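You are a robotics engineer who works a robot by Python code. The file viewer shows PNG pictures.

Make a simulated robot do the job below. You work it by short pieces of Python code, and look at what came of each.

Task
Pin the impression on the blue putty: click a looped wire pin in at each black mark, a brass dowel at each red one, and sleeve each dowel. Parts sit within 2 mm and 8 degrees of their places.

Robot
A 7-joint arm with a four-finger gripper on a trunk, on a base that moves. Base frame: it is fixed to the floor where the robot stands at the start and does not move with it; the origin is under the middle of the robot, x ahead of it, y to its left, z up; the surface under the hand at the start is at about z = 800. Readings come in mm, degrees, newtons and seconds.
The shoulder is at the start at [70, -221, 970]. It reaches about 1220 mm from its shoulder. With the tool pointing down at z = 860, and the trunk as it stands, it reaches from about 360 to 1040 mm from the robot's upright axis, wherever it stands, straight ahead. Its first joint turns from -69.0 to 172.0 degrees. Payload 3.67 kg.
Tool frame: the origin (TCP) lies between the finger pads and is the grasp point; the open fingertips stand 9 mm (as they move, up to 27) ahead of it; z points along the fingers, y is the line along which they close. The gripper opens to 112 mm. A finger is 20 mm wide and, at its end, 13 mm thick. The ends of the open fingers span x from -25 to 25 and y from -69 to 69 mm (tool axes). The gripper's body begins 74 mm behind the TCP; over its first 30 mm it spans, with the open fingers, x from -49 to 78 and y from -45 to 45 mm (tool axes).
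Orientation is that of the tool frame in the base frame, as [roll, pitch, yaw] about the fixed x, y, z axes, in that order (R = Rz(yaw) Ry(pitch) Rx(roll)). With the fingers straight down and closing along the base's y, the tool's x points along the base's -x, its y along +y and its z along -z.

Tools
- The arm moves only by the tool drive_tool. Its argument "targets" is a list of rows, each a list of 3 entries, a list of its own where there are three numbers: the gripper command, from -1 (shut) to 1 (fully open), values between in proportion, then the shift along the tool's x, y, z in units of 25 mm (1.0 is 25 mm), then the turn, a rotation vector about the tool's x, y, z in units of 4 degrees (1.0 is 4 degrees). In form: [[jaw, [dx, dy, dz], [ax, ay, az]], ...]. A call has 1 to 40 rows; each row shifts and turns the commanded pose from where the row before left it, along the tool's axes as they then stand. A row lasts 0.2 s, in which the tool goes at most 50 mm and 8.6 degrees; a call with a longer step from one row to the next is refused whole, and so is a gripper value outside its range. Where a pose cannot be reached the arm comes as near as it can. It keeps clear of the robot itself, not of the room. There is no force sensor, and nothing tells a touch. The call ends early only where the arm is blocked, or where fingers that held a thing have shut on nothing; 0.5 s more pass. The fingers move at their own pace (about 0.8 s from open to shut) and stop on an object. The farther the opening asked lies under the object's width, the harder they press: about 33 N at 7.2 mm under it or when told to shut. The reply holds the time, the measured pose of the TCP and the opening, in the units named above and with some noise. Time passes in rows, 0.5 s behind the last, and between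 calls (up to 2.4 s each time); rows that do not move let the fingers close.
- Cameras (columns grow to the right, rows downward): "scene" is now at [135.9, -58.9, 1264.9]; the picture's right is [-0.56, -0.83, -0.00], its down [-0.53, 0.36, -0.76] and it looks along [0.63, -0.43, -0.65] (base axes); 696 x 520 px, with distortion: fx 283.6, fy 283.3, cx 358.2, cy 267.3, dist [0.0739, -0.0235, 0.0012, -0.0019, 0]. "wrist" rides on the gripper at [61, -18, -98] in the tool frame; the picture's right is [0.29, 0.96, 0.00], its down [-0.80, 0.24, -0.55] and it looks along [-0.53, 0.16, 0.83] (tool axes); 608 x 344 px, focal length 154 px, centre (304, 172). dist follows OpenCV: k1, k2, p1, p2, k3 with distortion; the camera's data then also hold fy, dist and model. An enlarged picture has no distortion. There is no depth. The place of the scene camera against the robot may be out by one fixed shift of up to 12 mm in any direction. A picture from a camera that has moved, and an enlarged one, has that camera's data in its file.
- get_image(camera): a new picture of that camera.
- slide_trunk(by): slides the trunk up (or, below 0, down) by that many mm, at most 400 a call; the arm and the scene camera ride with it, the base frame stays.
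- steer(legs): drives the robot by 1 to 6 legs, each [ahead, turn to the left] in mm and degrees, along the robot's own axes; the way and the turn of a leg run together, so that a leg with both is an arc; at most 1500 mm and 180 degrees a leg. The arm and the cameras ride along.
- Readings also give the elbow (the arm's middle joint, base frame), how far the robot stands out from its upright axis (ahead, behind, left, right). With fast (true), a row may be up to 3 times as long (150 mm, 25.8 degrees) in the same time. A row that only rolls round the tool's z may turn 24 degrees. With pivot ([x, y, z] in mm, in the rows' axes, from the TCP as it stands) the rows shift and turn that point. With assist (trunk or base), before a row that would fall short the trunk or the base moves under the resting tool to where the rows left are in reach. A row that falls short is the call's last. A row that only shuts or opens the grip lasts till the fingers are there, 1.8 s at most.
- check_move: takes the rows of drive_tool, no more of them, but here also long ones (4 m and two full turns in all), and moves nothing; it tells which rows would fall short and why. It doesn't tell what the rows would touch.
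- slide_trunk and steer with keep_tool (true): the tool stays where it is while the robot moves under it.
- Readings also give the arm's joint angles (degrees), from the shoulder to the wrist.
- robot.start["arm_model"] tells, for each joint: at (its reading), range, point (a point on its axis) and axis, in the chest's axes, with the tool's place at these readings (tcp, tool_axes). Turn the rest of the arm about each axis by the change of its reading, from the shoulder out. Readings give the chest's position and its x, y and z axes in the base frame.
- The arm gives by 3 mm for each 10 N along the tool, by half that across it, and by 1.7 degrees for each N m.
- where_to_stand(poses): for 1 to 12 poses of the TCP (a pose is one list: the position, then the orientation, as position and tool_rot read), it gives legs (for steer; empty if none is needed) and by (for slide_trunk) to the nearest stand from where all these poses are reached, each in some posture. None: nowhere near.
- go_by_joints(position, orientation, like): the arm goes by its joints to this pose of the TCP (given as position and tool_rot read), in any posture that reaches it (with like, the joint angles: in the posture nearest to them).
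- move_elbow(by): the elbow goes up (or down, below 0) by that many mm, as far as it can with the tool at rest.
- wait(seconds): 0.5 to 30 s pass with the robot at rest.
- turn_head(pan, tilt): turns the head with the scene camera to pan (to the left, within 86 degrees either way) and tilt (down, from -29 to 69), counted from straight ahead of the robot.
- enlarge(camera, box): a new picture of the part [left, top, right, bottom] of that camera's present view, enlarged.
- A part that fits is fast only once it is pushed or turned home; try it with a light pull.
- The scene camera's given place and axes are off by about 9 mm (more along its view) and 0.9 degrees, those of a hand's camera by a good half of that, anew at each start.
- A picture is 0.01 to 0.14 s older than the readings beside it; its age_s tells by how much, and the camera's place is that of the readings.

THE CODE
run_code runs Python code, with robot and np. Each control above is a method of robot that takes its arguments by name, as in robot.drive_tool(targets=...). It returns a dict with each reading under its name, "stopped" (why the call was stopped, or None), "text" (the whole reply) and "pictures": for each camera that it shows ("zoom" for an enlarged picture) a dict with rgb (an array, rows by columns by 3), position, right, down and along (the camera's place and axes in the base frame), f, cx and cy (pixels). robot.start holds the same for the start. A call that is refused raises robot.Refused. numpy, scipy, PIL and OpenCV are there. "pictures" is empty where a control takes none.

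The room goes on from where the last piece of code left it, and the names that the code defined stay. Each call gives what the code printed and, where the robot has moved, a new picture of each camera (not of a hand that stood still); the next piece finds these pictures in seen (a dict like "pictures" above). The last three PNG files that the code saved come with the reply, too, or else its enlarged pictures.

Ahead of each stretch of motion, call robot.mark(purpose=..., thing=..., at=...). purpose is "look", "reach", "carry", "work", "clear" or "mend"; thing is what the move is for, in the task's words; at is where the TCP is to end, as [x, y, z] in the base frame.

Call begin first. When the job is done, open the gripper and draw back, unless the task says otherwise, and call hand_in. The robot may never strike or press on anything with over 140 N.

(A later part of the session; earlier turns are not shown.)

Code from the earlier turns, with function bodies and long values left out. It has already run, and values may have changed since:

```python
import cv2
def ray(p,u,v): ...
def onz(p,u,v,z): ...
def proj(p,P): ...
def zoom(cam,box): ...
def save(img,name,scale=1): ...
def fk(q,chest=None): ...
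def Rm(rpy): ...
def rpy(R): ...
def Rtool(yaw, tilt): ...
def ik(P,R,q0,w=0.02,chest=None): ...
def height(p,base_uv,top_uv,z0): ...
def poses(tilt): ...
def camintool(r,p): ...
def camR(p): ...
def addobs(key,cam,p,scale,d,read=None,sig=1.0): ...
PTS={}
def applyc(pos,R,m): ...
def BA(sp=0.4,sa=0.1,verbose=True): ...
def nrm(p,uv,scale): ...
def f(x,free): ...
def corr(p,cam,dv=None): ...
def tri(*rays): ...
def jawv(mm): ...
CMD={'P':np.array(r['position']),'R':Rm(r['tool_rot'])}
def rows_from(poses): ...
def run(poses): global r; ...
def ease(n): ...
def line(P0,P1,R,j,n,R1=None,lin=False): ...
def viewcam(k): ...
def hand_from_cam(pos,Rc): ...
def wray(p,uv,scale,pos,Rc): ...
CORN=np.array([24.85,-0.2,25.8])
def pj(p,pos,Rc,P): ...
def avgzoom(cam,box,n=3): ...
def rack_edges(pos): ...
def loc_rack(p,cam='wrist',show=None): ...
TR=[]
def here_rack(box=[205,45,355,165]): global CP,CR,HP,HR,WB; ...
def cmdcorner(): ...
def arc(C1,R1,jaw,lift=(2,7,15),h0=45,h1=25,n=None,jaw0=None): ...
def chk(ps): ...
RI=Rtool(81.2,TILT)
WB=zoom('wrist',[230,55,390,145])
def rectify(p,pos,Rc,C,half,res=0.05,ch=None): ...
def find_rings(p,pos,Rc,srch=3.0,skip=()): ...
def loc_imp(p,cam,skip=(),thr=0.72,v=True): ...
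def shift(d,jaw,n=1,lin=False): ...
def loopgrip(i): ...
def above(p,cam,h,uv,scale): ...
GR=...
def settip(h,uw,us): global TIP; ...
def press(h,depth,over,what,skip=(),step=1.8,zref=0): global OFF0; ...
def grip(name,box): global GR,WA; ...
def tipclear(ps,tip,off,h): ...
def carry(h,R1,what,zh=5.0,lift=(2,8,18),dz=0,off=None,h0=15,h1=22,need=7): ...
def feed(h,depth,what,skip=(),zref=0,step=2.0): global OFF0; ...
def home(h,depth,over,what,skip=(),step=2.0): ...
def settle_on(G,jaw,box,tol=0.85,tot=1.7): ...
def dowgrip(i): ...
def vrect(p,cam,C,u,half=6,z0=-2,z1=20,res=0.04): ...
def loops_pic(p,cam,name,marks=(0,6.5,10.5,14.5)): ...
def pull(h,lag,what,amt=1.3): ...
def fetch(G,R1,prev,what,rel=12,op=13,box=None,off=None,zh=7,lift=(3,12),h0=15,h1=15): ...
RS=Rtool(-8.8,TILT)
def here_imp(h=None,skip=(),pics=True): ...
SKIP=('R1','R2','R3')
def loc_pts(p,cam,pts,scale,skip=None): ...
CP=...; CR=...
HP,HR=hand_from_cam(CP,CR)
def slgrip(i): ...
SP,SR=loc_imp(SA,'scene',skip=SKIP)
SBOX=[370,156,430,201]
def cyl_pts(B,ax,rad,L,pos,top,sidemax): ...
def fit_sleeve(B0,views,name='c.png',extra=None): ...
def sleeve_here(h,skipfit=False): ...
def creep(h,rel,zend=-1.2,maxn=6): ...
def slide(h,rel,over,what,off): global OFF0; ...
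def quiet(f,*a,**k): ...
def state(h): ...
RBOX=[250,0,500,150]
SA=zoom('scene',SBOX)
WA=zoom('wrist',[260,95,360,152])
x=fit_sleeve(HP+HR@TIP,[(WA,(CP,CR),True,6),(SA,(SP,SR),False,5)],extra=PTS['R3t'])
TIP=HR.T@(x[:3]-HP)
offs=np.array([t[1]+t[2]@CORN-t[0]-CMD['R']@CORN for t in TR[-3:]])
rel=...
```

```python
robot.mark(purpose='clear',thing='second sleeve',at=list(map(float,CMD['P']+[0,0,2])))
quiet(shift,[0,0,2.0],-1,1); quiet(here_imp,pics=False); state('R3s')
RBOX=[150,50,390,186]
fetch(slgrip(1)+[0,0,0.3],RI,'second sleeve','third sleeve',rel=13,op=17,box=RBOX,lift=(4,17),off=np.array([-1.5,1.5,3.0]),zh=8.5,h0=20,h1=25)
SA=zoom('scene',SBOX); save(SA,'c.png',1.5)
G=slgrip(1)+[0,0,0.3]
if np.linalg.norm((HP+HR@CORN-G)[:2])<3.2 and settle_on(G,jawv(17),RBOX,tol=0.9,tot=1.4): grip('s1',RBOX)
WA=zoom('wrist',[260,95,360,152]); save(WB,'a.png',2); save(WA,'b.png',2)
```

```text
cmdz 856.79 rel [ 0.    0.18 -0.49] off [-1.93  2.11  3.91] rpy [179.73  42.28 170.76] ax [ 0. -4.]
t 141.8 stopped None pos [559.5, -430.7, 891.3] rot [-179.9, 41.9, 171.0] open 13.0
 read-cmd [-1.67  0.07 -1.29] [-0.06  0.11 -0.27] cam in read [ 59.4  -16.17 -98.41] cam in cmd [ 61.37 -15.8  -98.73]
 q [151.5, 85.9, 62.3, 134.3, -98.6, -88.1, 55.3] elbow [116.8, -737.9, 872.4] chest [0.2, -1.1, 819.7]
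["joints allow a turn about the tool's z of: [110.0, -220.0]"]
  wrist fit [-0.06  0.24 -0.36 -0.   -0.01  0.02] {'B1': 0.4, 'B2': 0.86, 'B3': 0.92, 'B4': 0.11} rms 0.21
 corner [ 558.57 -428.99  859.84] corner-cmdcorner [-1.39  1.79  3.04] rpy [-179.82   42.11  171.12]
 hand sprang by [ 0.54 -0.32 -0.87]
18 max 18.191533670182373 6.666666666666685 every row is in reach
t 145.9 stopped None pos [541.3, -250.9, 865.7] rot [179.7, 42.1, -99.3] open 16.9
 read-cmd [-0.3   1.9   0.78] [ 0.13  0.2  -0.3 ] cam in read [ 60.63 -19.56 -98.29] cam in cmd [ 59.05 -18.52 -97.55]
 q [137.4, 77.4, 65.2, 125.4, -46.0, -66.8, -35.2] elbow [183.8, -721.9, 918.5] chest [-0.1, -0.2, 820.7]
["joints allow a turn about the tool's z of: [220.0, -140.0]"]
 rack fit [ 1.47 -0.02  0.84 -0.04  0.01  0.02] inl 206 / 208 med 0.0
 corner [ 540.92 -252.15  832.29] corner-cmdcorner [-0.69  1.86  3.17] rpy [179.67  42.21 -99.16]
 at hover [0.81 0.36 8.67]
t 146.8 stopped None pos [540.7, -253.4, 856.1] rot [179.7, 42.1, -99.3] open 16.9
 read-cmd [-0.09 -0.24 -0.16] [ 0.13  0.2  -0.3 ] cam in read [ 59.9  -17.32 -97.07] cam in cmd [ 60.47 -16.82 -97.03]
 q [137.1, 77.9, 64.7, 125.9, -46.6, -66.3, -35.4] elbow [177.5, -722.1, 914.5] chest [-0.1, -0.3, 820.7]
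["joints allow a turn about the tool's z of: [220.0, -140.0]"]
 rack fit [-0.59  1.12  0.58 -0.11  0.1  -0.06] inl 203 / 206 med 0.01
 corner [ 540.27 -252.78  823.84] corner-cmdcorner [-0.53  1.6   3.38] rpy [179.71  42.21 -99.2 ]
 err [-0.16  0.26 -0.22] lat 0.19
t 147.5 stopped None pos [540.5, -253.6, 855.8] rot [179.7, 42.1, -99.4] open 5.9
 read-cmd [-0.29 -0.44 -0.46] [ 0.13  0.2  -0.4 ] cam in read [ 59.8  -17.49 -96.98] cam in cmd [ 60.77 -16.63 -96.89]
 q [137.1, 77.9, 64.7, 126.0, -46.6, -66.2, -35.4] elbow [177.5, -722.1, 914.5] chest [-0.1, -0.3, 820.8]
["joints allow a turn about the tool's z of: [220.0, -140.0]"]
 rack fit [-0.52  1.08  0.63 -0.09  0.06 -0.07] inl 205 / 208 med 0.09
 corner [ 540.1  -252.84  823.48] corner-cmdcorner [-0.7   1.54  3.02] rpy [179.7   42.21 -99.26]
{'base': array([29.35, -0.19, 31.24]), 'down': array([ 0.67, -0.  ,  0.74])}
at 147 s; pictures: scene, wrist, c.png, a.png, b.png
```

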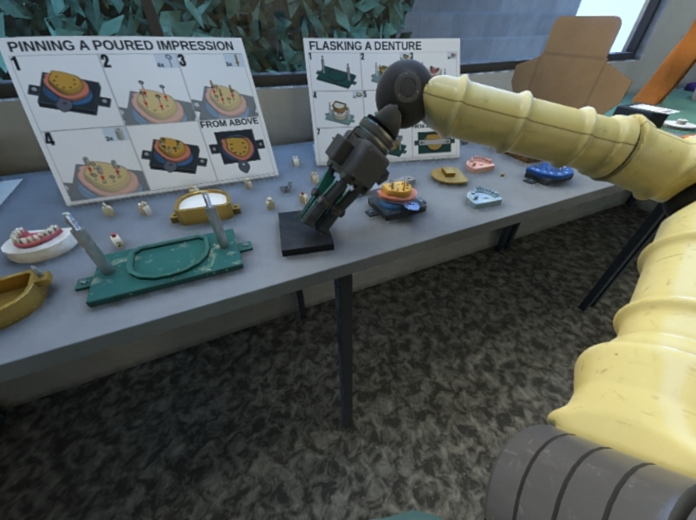

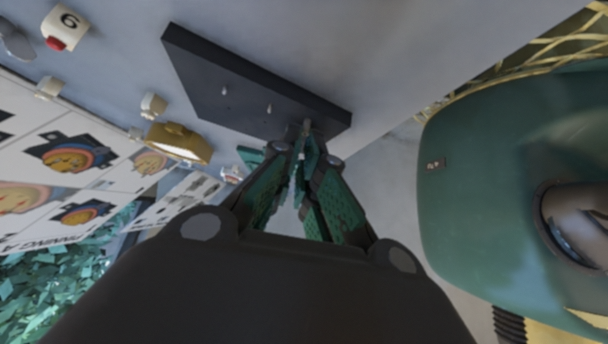

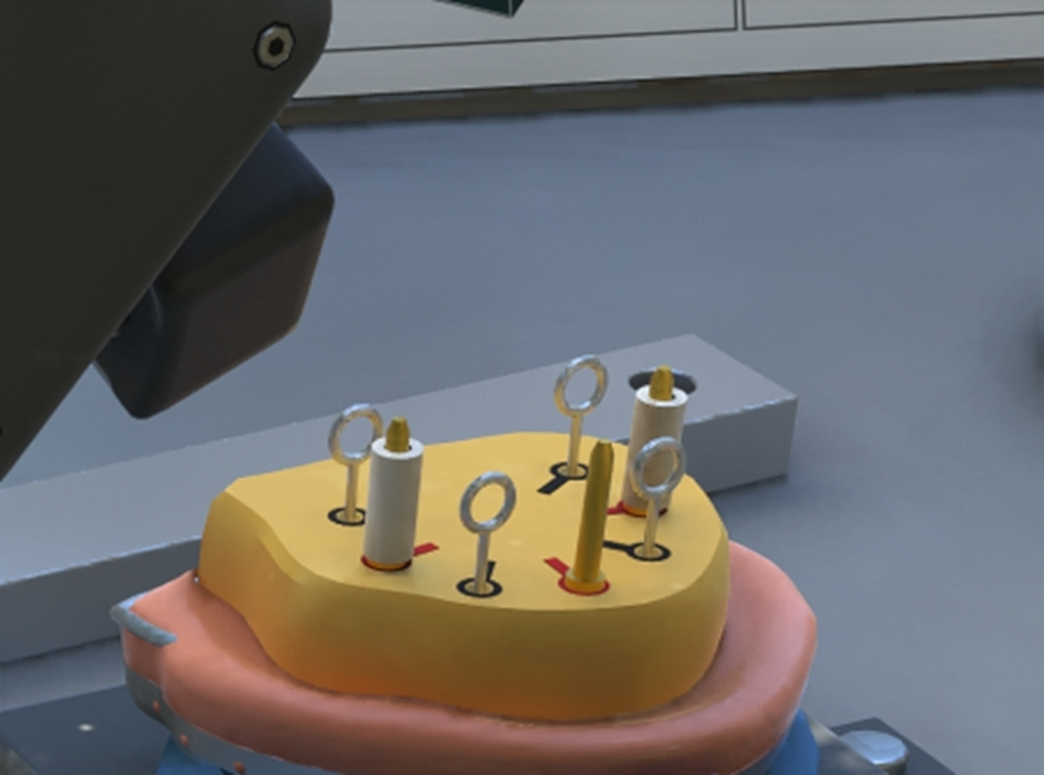

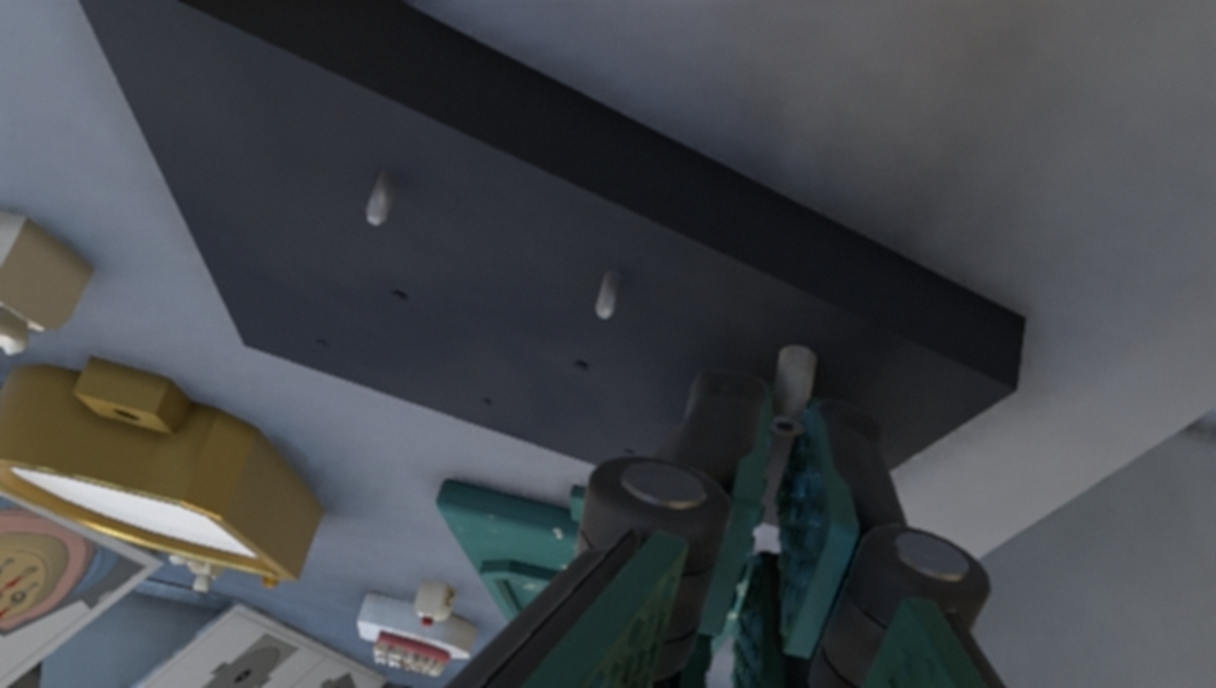

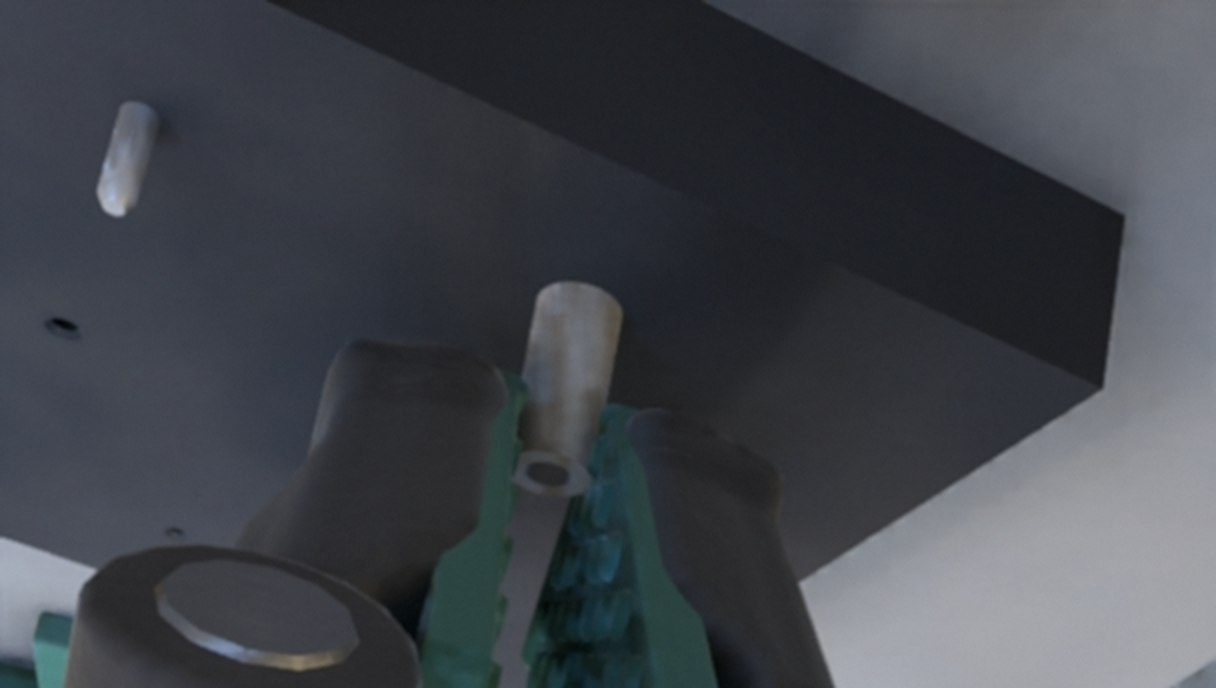

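```python
TIP=GR['base'].copy(); TIP[1]=-0.23; WBOX=[235,50,375,129]; ABOX=[250,80,350,137]
carry('R2',RI,'third sleeve to a dowel',zh=4.5,dz=17.6,h0=25,h1=20,need=8,off=np.array([-0.9,1.5,2.8])); here_imp('R2t')
x=fit_sleeve(HP+HR@TIP,[(WA,(CP,CR),True,6),(SA,(SP,SR),False,3)],extra=PTS['R2t']); print(x[:3]-PTS['R2t'],HR.T@(x[:3]-HP))
```

```text
h1 20 {'B4': 28.5, 'B3': 11.4, 'B2': 11.3, 'B1': 28.5, 'R1': 19.8, 'R3': 18.2}
12 max 36.35793291924007 1.2107473533271588e-14 every row is in reach
t 150.2 stopped None pos [542.4, -446.5, 916.7] rot [179.7, 42.2, -99.4] open 5.9
 read-cmd [-0.08 -1.44  2.32] [ 0.23  0.19 -0.4 ] cam in read [ 59.29 -16.47 -96.5 ] cam in cmd [ 59.27 -15.98 -99.01]
 q [143.6, 87.1, 65.7, 109.7, -43.3, -89.8, -47.5] elbow [117.5, -738.5, 857.2] chest [-0.1, -0.5, 820.7]
["joints allow a turn about the tool's z of: [220.0, -120.0]"]
  wrist fit [-0.78  0.49 -0.29 -0.03  0.   -0.05] {'B1': 0.9, 'B2': 0.91, 'B3': 0.91, 'B4': 0.91} rms 0.25
 corner [ 541.62 -445.97  883.91] corner-cmdcorner [-0.87  0.31  5.33] rpy [179.66  42.21 -99.37]
 tip - hole [ 0.22 -0.86  7.06]
 tip px wrist [703.47 485.2 ] scene [614.36 378.96]
 sleeve [ 541.92 -445.    876.77] lean deg [-1.01  0.13] r,L [ 2.98 13.04] n [59, 28] med 0.19540710804398503
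[ 0.46 -0.21  6.97] [28.9  -0.37 31.77]
at 150 s; pictures: scene, wrist, a.png, b.png, c.png
```

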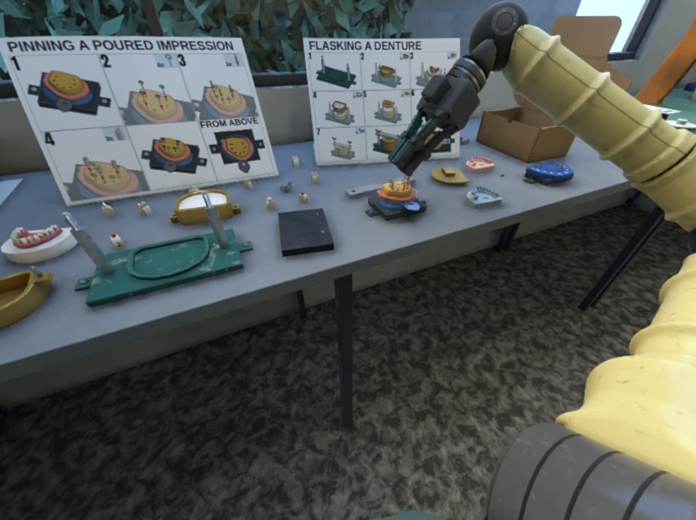

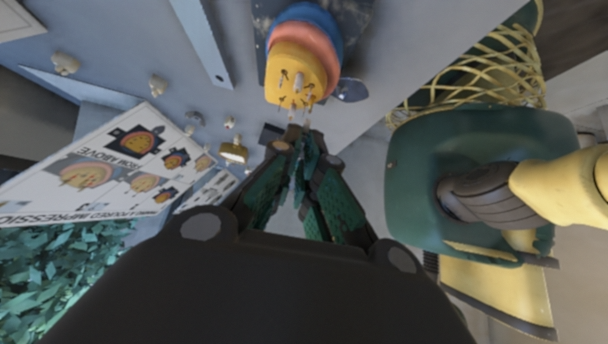

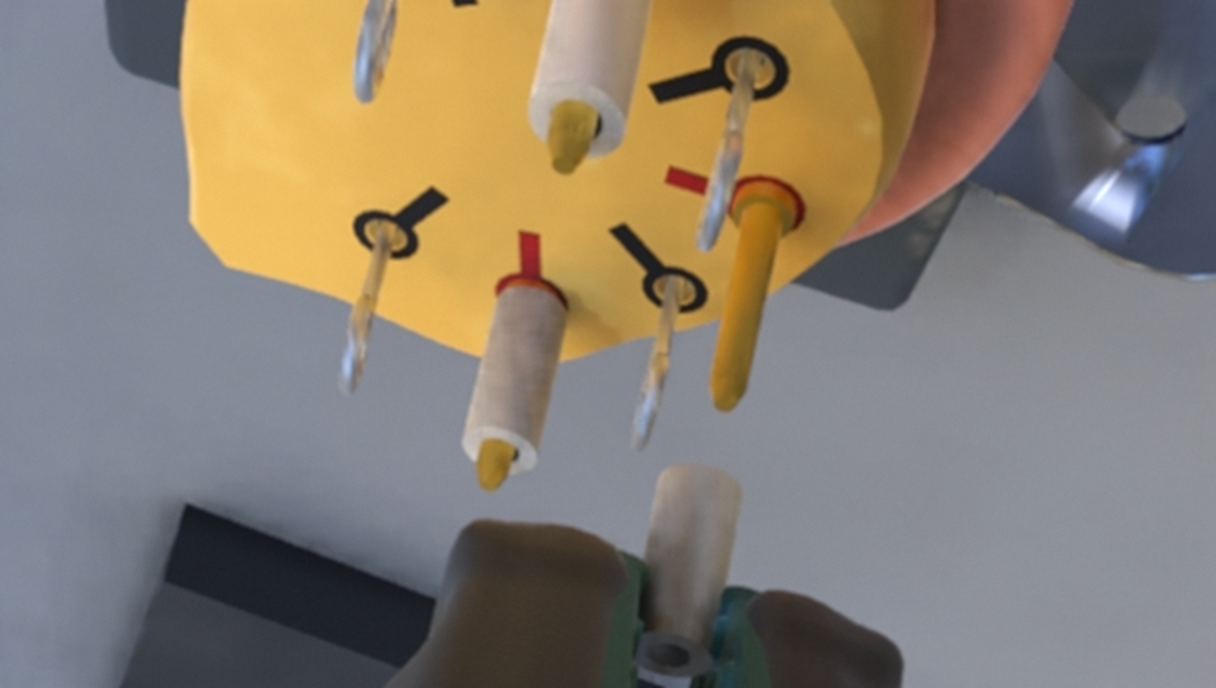

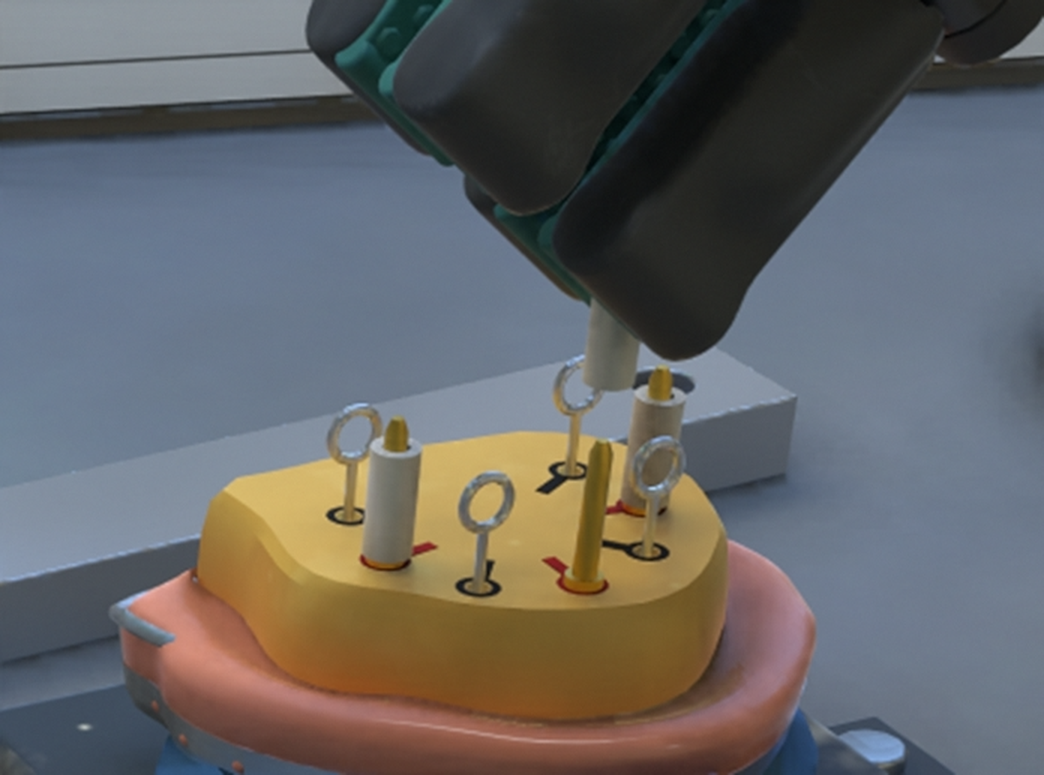

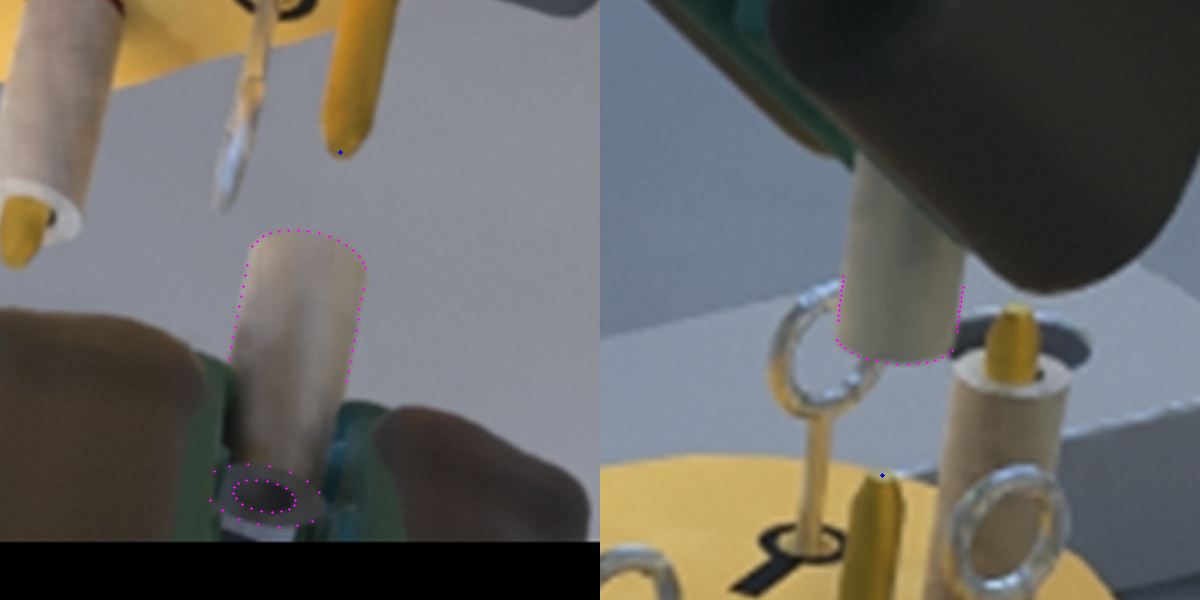

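```python
TIP=HR.T@(x[:3]-HP); rel=x[:3]-PTS['R2t']
def sleeve_here(h,skipfit=False):
    here_imp(h); rel=HP+HR@TIP-PTS[h]
    x=fit_sleeve(HP+HR@TIP,[(WA,(CP,CR),True,6),(SA,(SP,SR),False,3)],extra=PTS[h]); print(' by outline',x[:3]-PTS[h],'in tool',HR.T@(x[:3]-HP))
    return (rel+x[:3]-PTS[h])/2
robot.mark(purpose='work',thing='thread the third sleeve on its dowel',at=list(map(float,CMD['P']+[0,0,-9])))
quiet(shift,np.array([0,-0.3,2.2])-rel,-1,2); rel=quiet(sleeve_here,'R2t'); print(rel)
rel=quiet(creep,'R2t',rel)
offs=np.array([t[1]+t[2]@CORN-t[0]-CMD['R']@CORN for t in TR[-3:]]); print(offs)
if rel[2]<-1.1:
    WBOX=[235,70,375,149]; ABOX=[250,88,350,145]
    rel,lag=slide('R2',rel,3.2,'slide the third sleeve down onto the collar',offs.mean(0))
```

```text
[-0.4   0.02  1.42]
REL [ 0.33  0.79 -0.79]
off the tip
[[-0.87  0.31  5.33]
 [-1.25  0.47  4.66]
 [-0.87  1.36  3.96]]
at 152 s; pictures: scene, wrist, a.png, b.png, c.png
```

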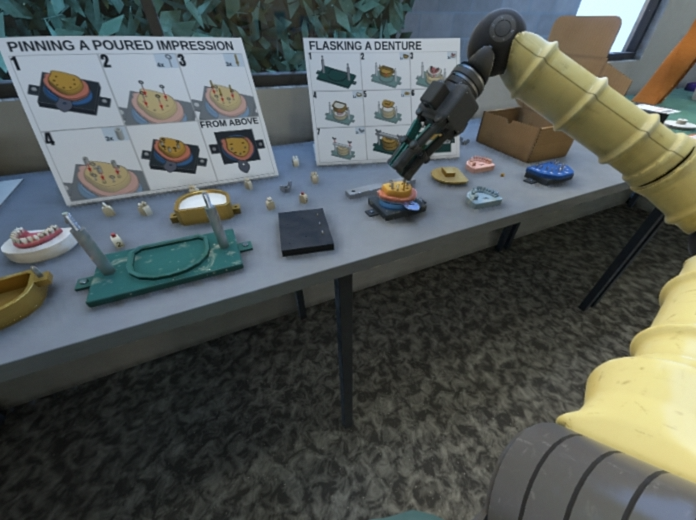

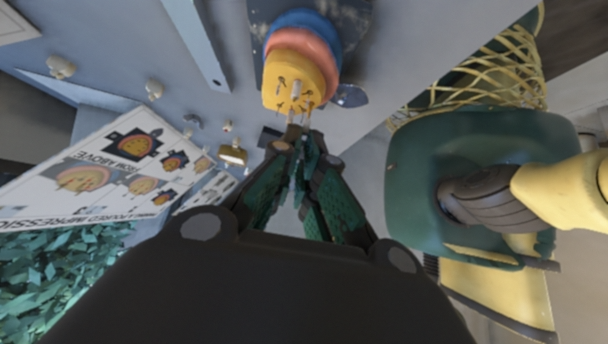

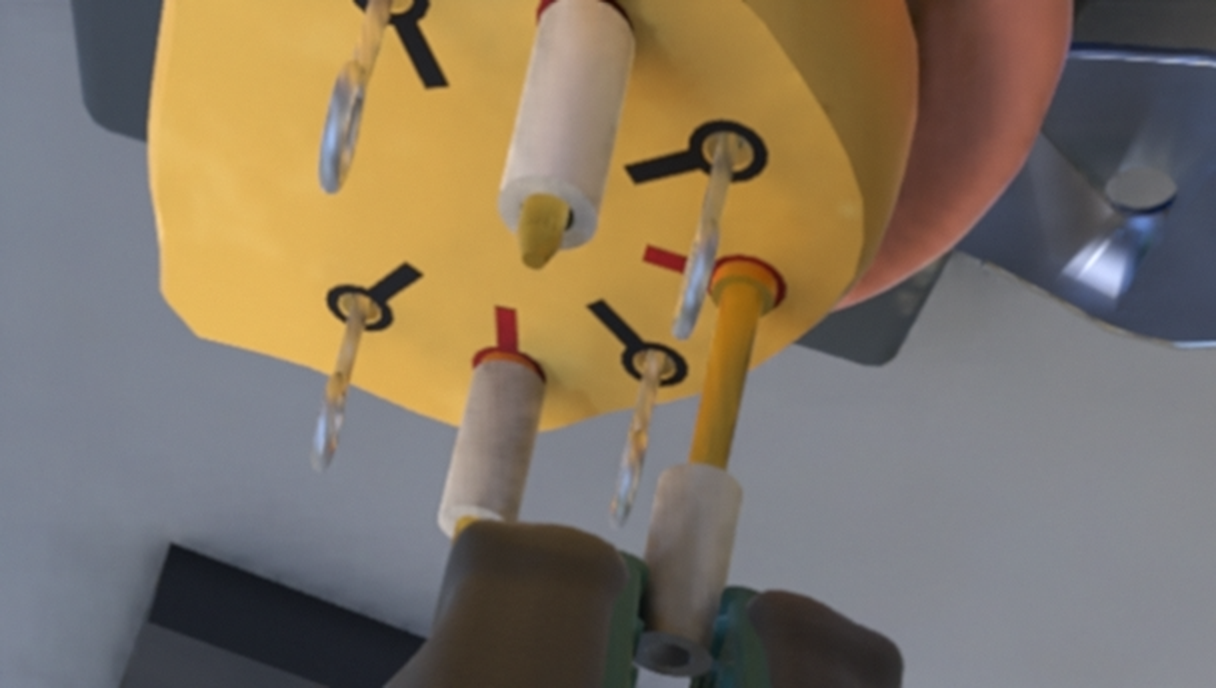

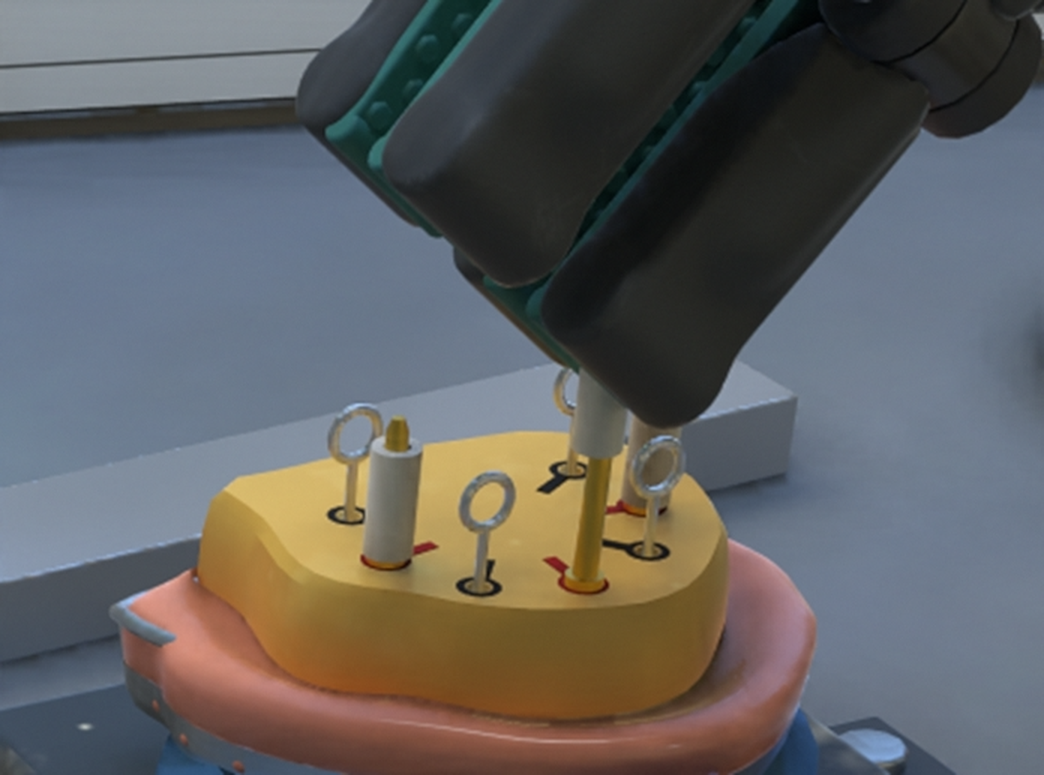

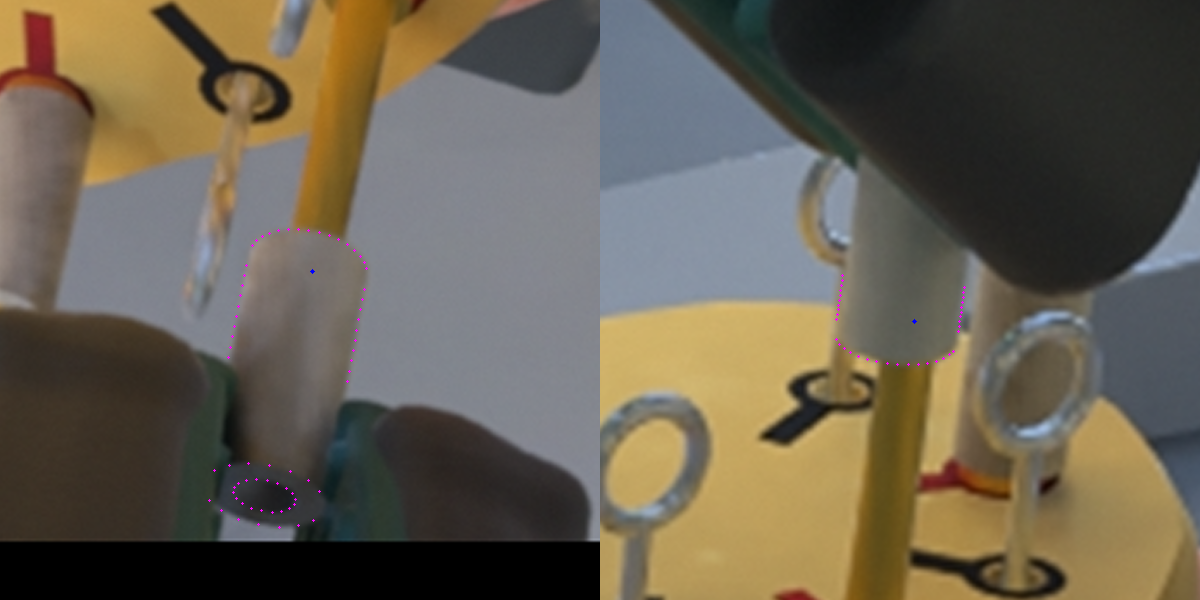

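```python
quiet(shift,[-rel[0]*.8,-rel[1]*.8,-1.6],-1,1); rel=quiet(sleeve_here,'R2t'); print(rel)
offs=np.array([t[1]+t[2]@CORN-t[0]-CMD['R']@CORN for t in TR[-2:]]); print(offs)
if rel[2]<-1.3 and np.hypot(*rel[:2])<1.0:
    WBOX=[235,70,375,149]; ABOX=[250,88,350,145]
    rel,lag=slide('R2',rel,3.0,'slide the third sleeve down onto the collar',offs.mean(0))
```

```text
[ 0.38  0.11 -2.36]
[[-0.87  1.36  3.96]
 [-0.52  1.39  3.95]]
t 153.8 stopped None pos [540.0, -445.6, 892.7] rot [-179.9, 42.2, -99.1] open 5.9
 read-cmd [-2.03  0.08  3.43] [ 0.19 -0.1  -0.37] cam in read [ 58.25 -18.22 -97.87] cam in cmd [  56.54  -15.46 -100.47]
 q [142.8, 88.7, 64.7, 111.2, -44.6, -88.4, -48.7] elbow [109.8, -740.6, 850.3] chest [-0.1, -0.2, 820.9]
["joints allow a turn about the tool's z of: [220.0, -120.0]"]
  wrist fit [-0.56 -0.71 -0.08 -0.02 -0.03  0.08] {'B1': 0.91, 'B2': 0.93, 'B3': 0.35, 'B4': 0.9} rms 0.37
 corner [ 540.9  -445.55  860.53] corner-cmdcorner [-1.14  1.35  7.07] rpy [179.91  42.28 -99.12]
 tip - hole [-0.39  0.    0.1 ]
 tip px wrist [699.53 392.21] scene [588.78 576.67]
 sleeve [ 541.13 -444.48  853.31] lean deg [-0.97 -1.07] r,L [ 2.93 13.2 ] n [48, 27] med 0.2264042217523962
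 by outline [-0.48  0.1   0.01] in tool [28.9  -0.26 31.88]
REL [-0.44  0.05  0.06] lag [-0.45 -0.03  3.11]
at 154 s; pictures: scene, wrist, a.png, b.png, c.png
```

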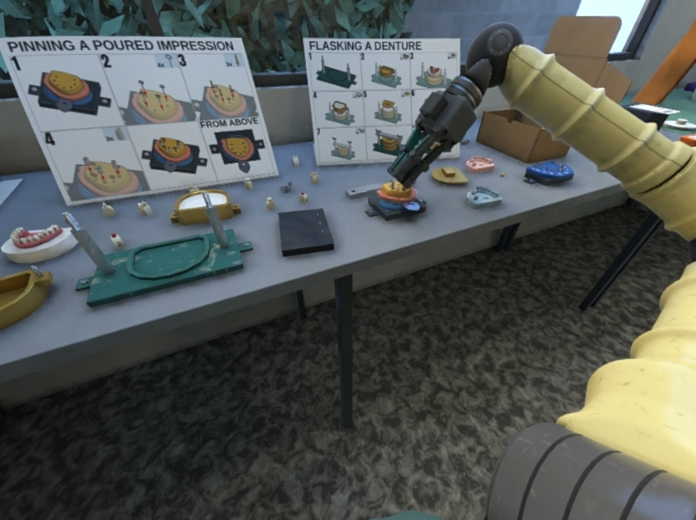

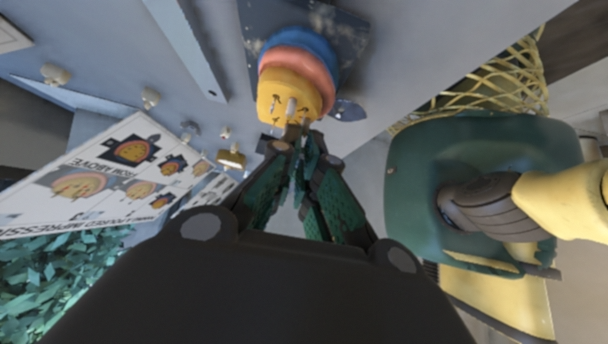

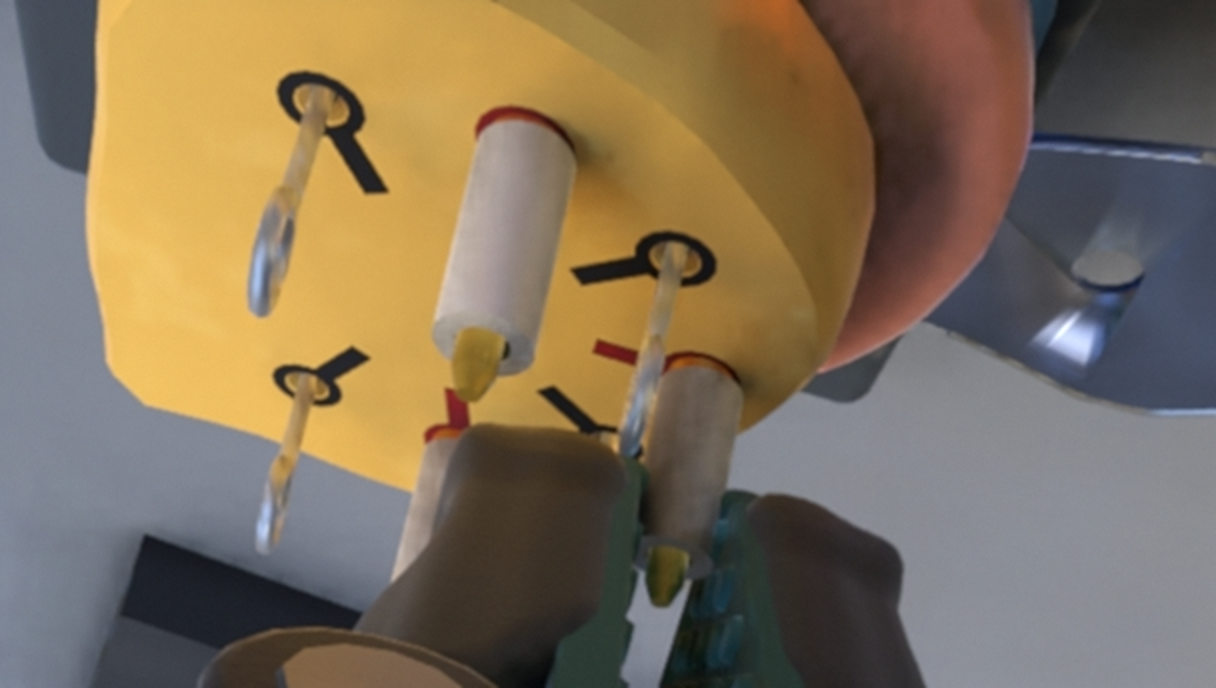

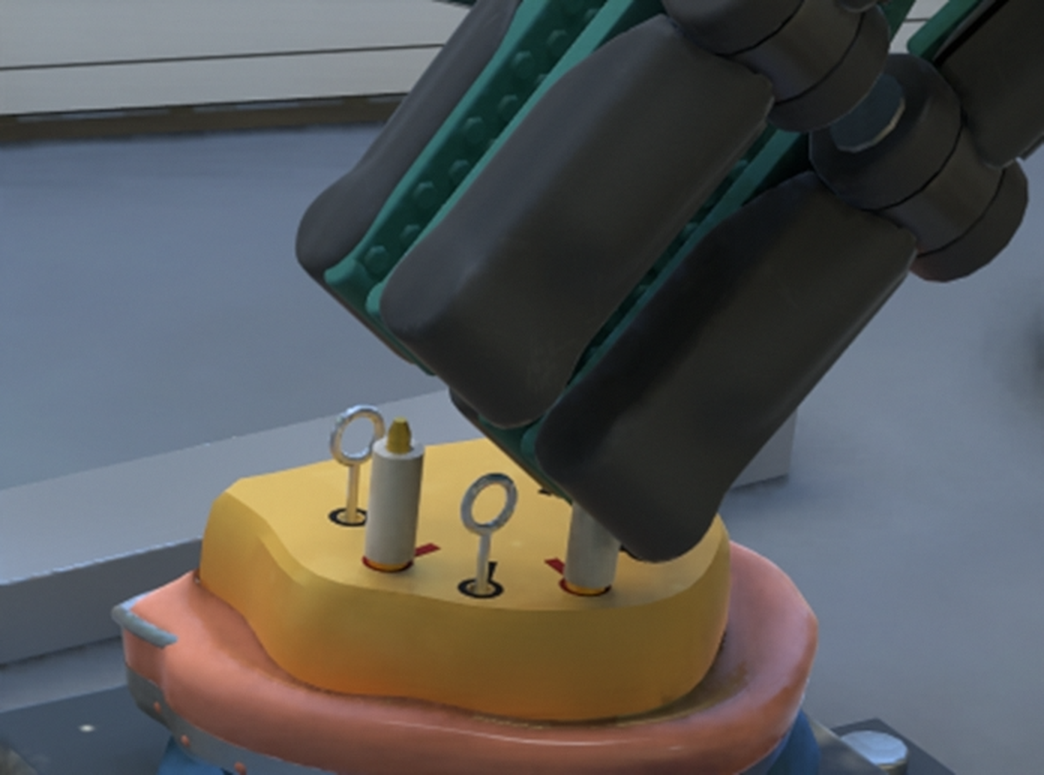

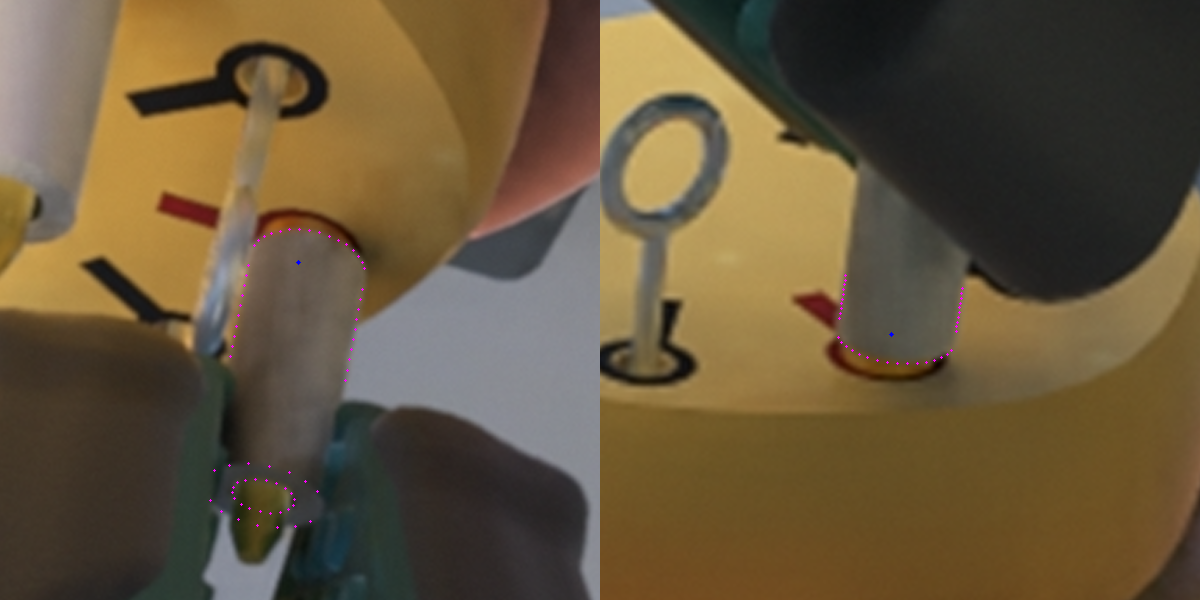

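```python
P0=CMD['P']+[0,0,2.6]; R=CMD['R']
robot.mark(purpose='clear',thing='third sleeve and the pinned impression',at=list(map(float,P0+[-4,-25,75])))
quiet(shift,[0,0,2.6],-1,1)
quiet(run,[(P0,R,jawv(12.5))])
run([(P0+d,R,j) for d,j in [((0,0,4),jawv(12.5)),((0,0,14),jawv(12.5)),((0,-1,28),jawv(12.5)),((-1,-6,44),0.0),((-2,-14,59),1),((-3.5,-22,70),1),((-4,-25,75),1),((-4,-25,75),1)]])
SZ=avgzoom('scene',[378,166,422,199],3); WZ=avgzoom('wrist',[265,35,365,92],3)
save(SZ,'a.png',1.5); save(WZ,'b.png',2)
SP,SR=loc_imp(SZ,'scene',skip=SKIP); CP,CR=loc_imp(WZ,'wrist',skip=SKIP)
loops_pic(SZ,(SP,SR),'c.png')
```

```text
t 156.8 stopped None pos [536.3, -470.1, 968.9] rot [-180.0, 42.2, -99.1] open 111.8
 read-cmd [-1.73  0.58  2.03] [ 0.2  -0.03 -0.3 ] cam in read [ 59.75 -17.25 -96.29] cam in cmd [ 58.56 -14.88 -97.45]
 q [146.5, 85.3, 67.2, 104.6, -40.9, -94.9, -47.3] elbow [122.9, -736.6, 880.5] chest [-0.1, -0.4, 820.7]
["joints allow a turn about the tool's z of: [220.0, -120.0]"]
  scene fit [-0.03  0.01  0.01 -0.   -0.   -0.  ] {'B1': 0.52, 'B2': 0.86, 'B3': 0.84, 'B4': 0.71} rms 0.0
  wrist fit [-1.56 -0.74 -0.56  0.01 -0.05  0.05] {'B1': 0.9, 'B2': 0.92, 'B3': 0.91, 'B4': 0.9} rms 0.41
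at 157 s; pictures: scene, wrist, a.png, b.png, c.png
```

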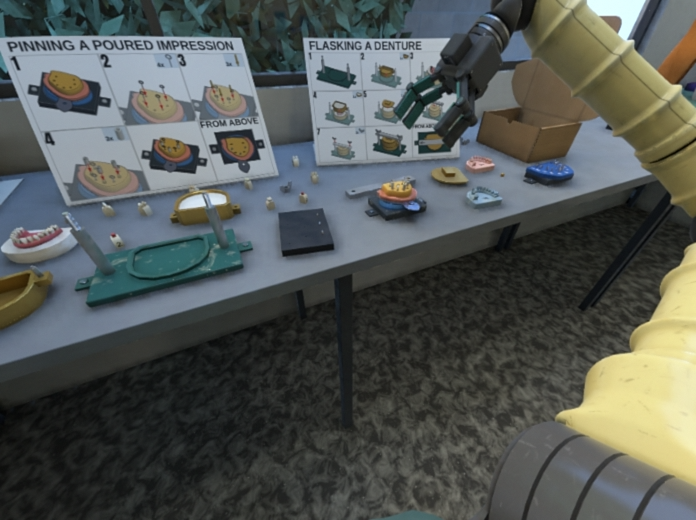

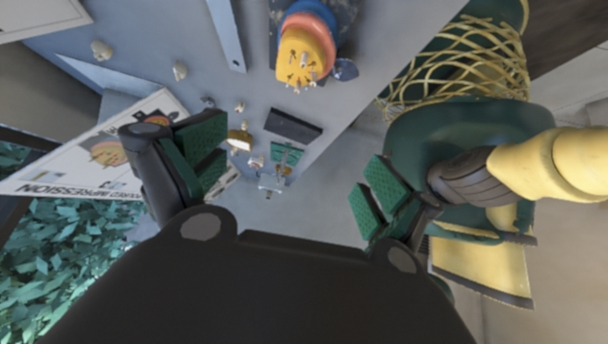

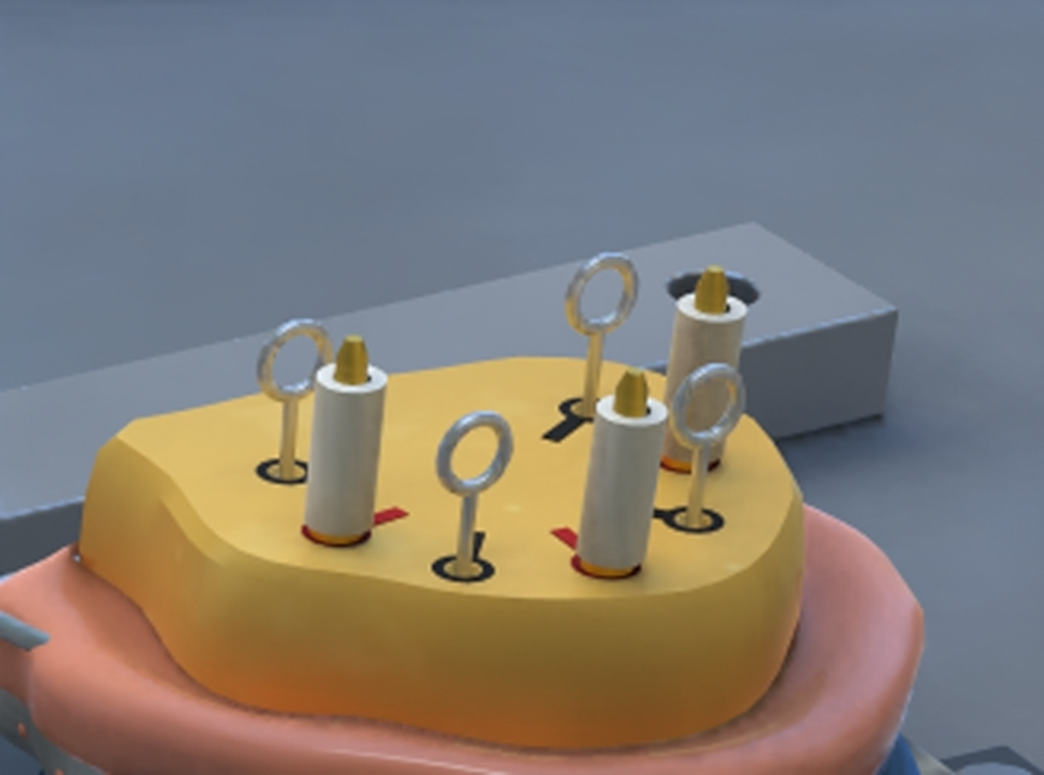

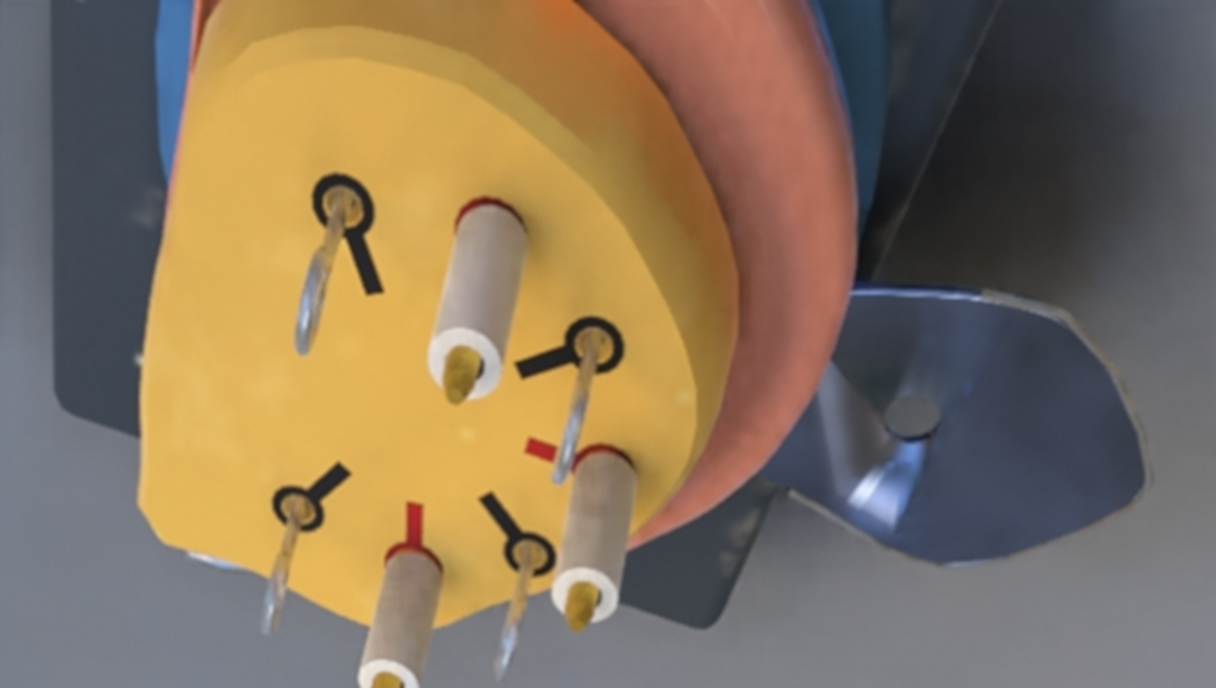

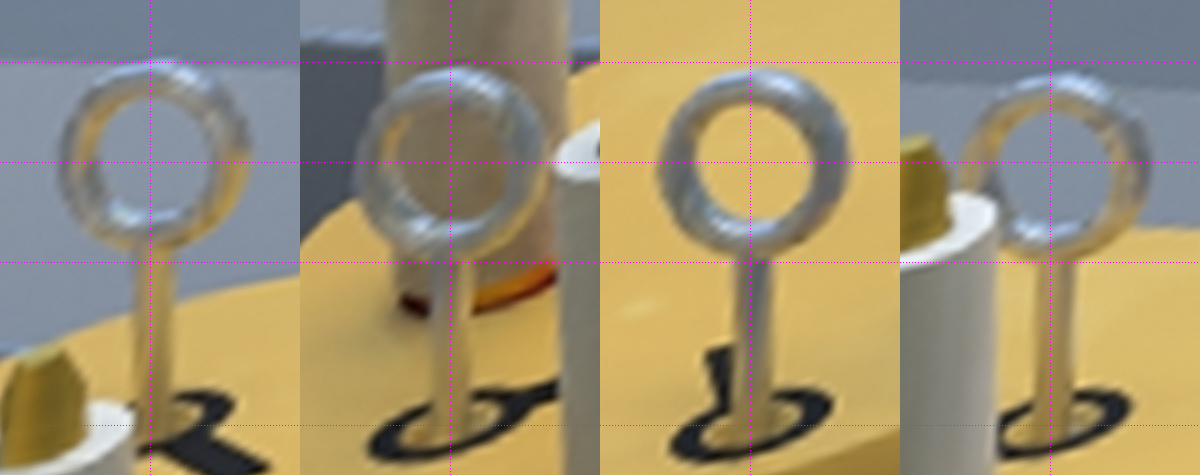

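```python
for n,h,uw,us in (('dowel','R1',(456,397),(714,268)),('dowel','R2',(578,626),(636,371)),('sleeve','R1',(465,364),(712,307)),('sleeve','R2',(585,596),(632.5,410)),('sleeve','R3',(389,683),(351,377)),('loop','B1',(312,302),(601,293)),('loop','B2',(571,437),(708,404)),('loop','B3',(509,640),(475,452)),('loop','B4',(276,594),(295,360))):
    P,e=tri(wray(WZ,uw,2,CP,CR),wray(SZ,us,1.5,SP,SR)); d=P-PTS[h]; print(n,h,d,'lean',round(np.degrees(np.hypot(*d[:2])/d[2]),1),np.round(e,2))
```

```text
dowel R1 [-0.51 -0.18 17.53] lean 1.8 [0.11 0.11]
dowel R2 [-0.82 -0.05 17.64] lean 2.7 [0.02 0.02]
sleeve R1 [-0.65 -0.29 14.11] lean 2.9 [0.01 0.01]
sleeve R2 [-0.89 -0.08 14.24] lean 3.6 [0.02 0.02]
sleeve R3 [-0.37  0.25 14.15] lean 1.8 [0.09 0.09]
loop B1 [ 0.32 -0.12 10.67] lean 1.9 [0.05 0.05]
loop B2 [ 0.15 -0.2  10.48] lean 1.4 [0.04 0.04]
loop B3 [ 0.09 -0.03 10.52] lean 0.5 [0.02 0.02]
loop B4 [-0.04  0.17 10.31] lean 0.9 [0.04 0.04]
at 157 s; pictures: none, as the robot has not moved
```

```python
import os,glob
fs=sorted(glob.glob('*.png')); print(len(fs),fs[-12:]); print(os.listdir('.')[:10])
SA2=zoom('scene',SBOX); cam2=loc_imp(SA2,'scene',skip=SKIP)
WZ2=avgzoom('wrist',[265,45,365,102],3); camw=loc_imp(WZ2,'wrist',skip=SKIP)
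def crop(p,cam,P,mm=6,marks=()):
    c=pj(p,*cam,P)[0]; sc=200/(mm*p['f']/((P-cam[0])@cam[1][:,2])); A=np.array([[sc,0,200-c[0]*sc],[0,sc,200-c[1]*sc]]); im=cv2.warpAffine(p['rgb'],A,(400,400),flags=cv2.INTER_CUBIC)
    cv2.circle(im,(200,200),2,(0,0,255),-1); return im
save(np.vstack([np.hstack([crop(p,c,PTS[h+'t']) for h in ('R1','R2','R3')]) for p,c in ((SA2,cam2),(WZ2,camw))]),'a.png'); save(SA2,'b.png',1.5)
```

```text
3 ['a.png', 'b.png', 'c.png']
['now.json', '.link', '.new', 'a.png', '.mark', 'c.png', '.shown', 'printed.txt', 'pics', 'b.png']
  scene fit [-0.    0.03  0.01 -0.   -0.    0.  ] {'B1': 0.52, 'B2': 0.87, 'B3': 0.85, 'B4': 0.71} rms 0.0
  wrist fit [-1.73 -0.64 -0.65  0.02 -0.01  0.06] {'B1': 0.9, 'B2': 0.92, 'B3': 0.9, 'B4': 0.9} rms 0.61
at 157 s; pictures: a.png, b.png
```

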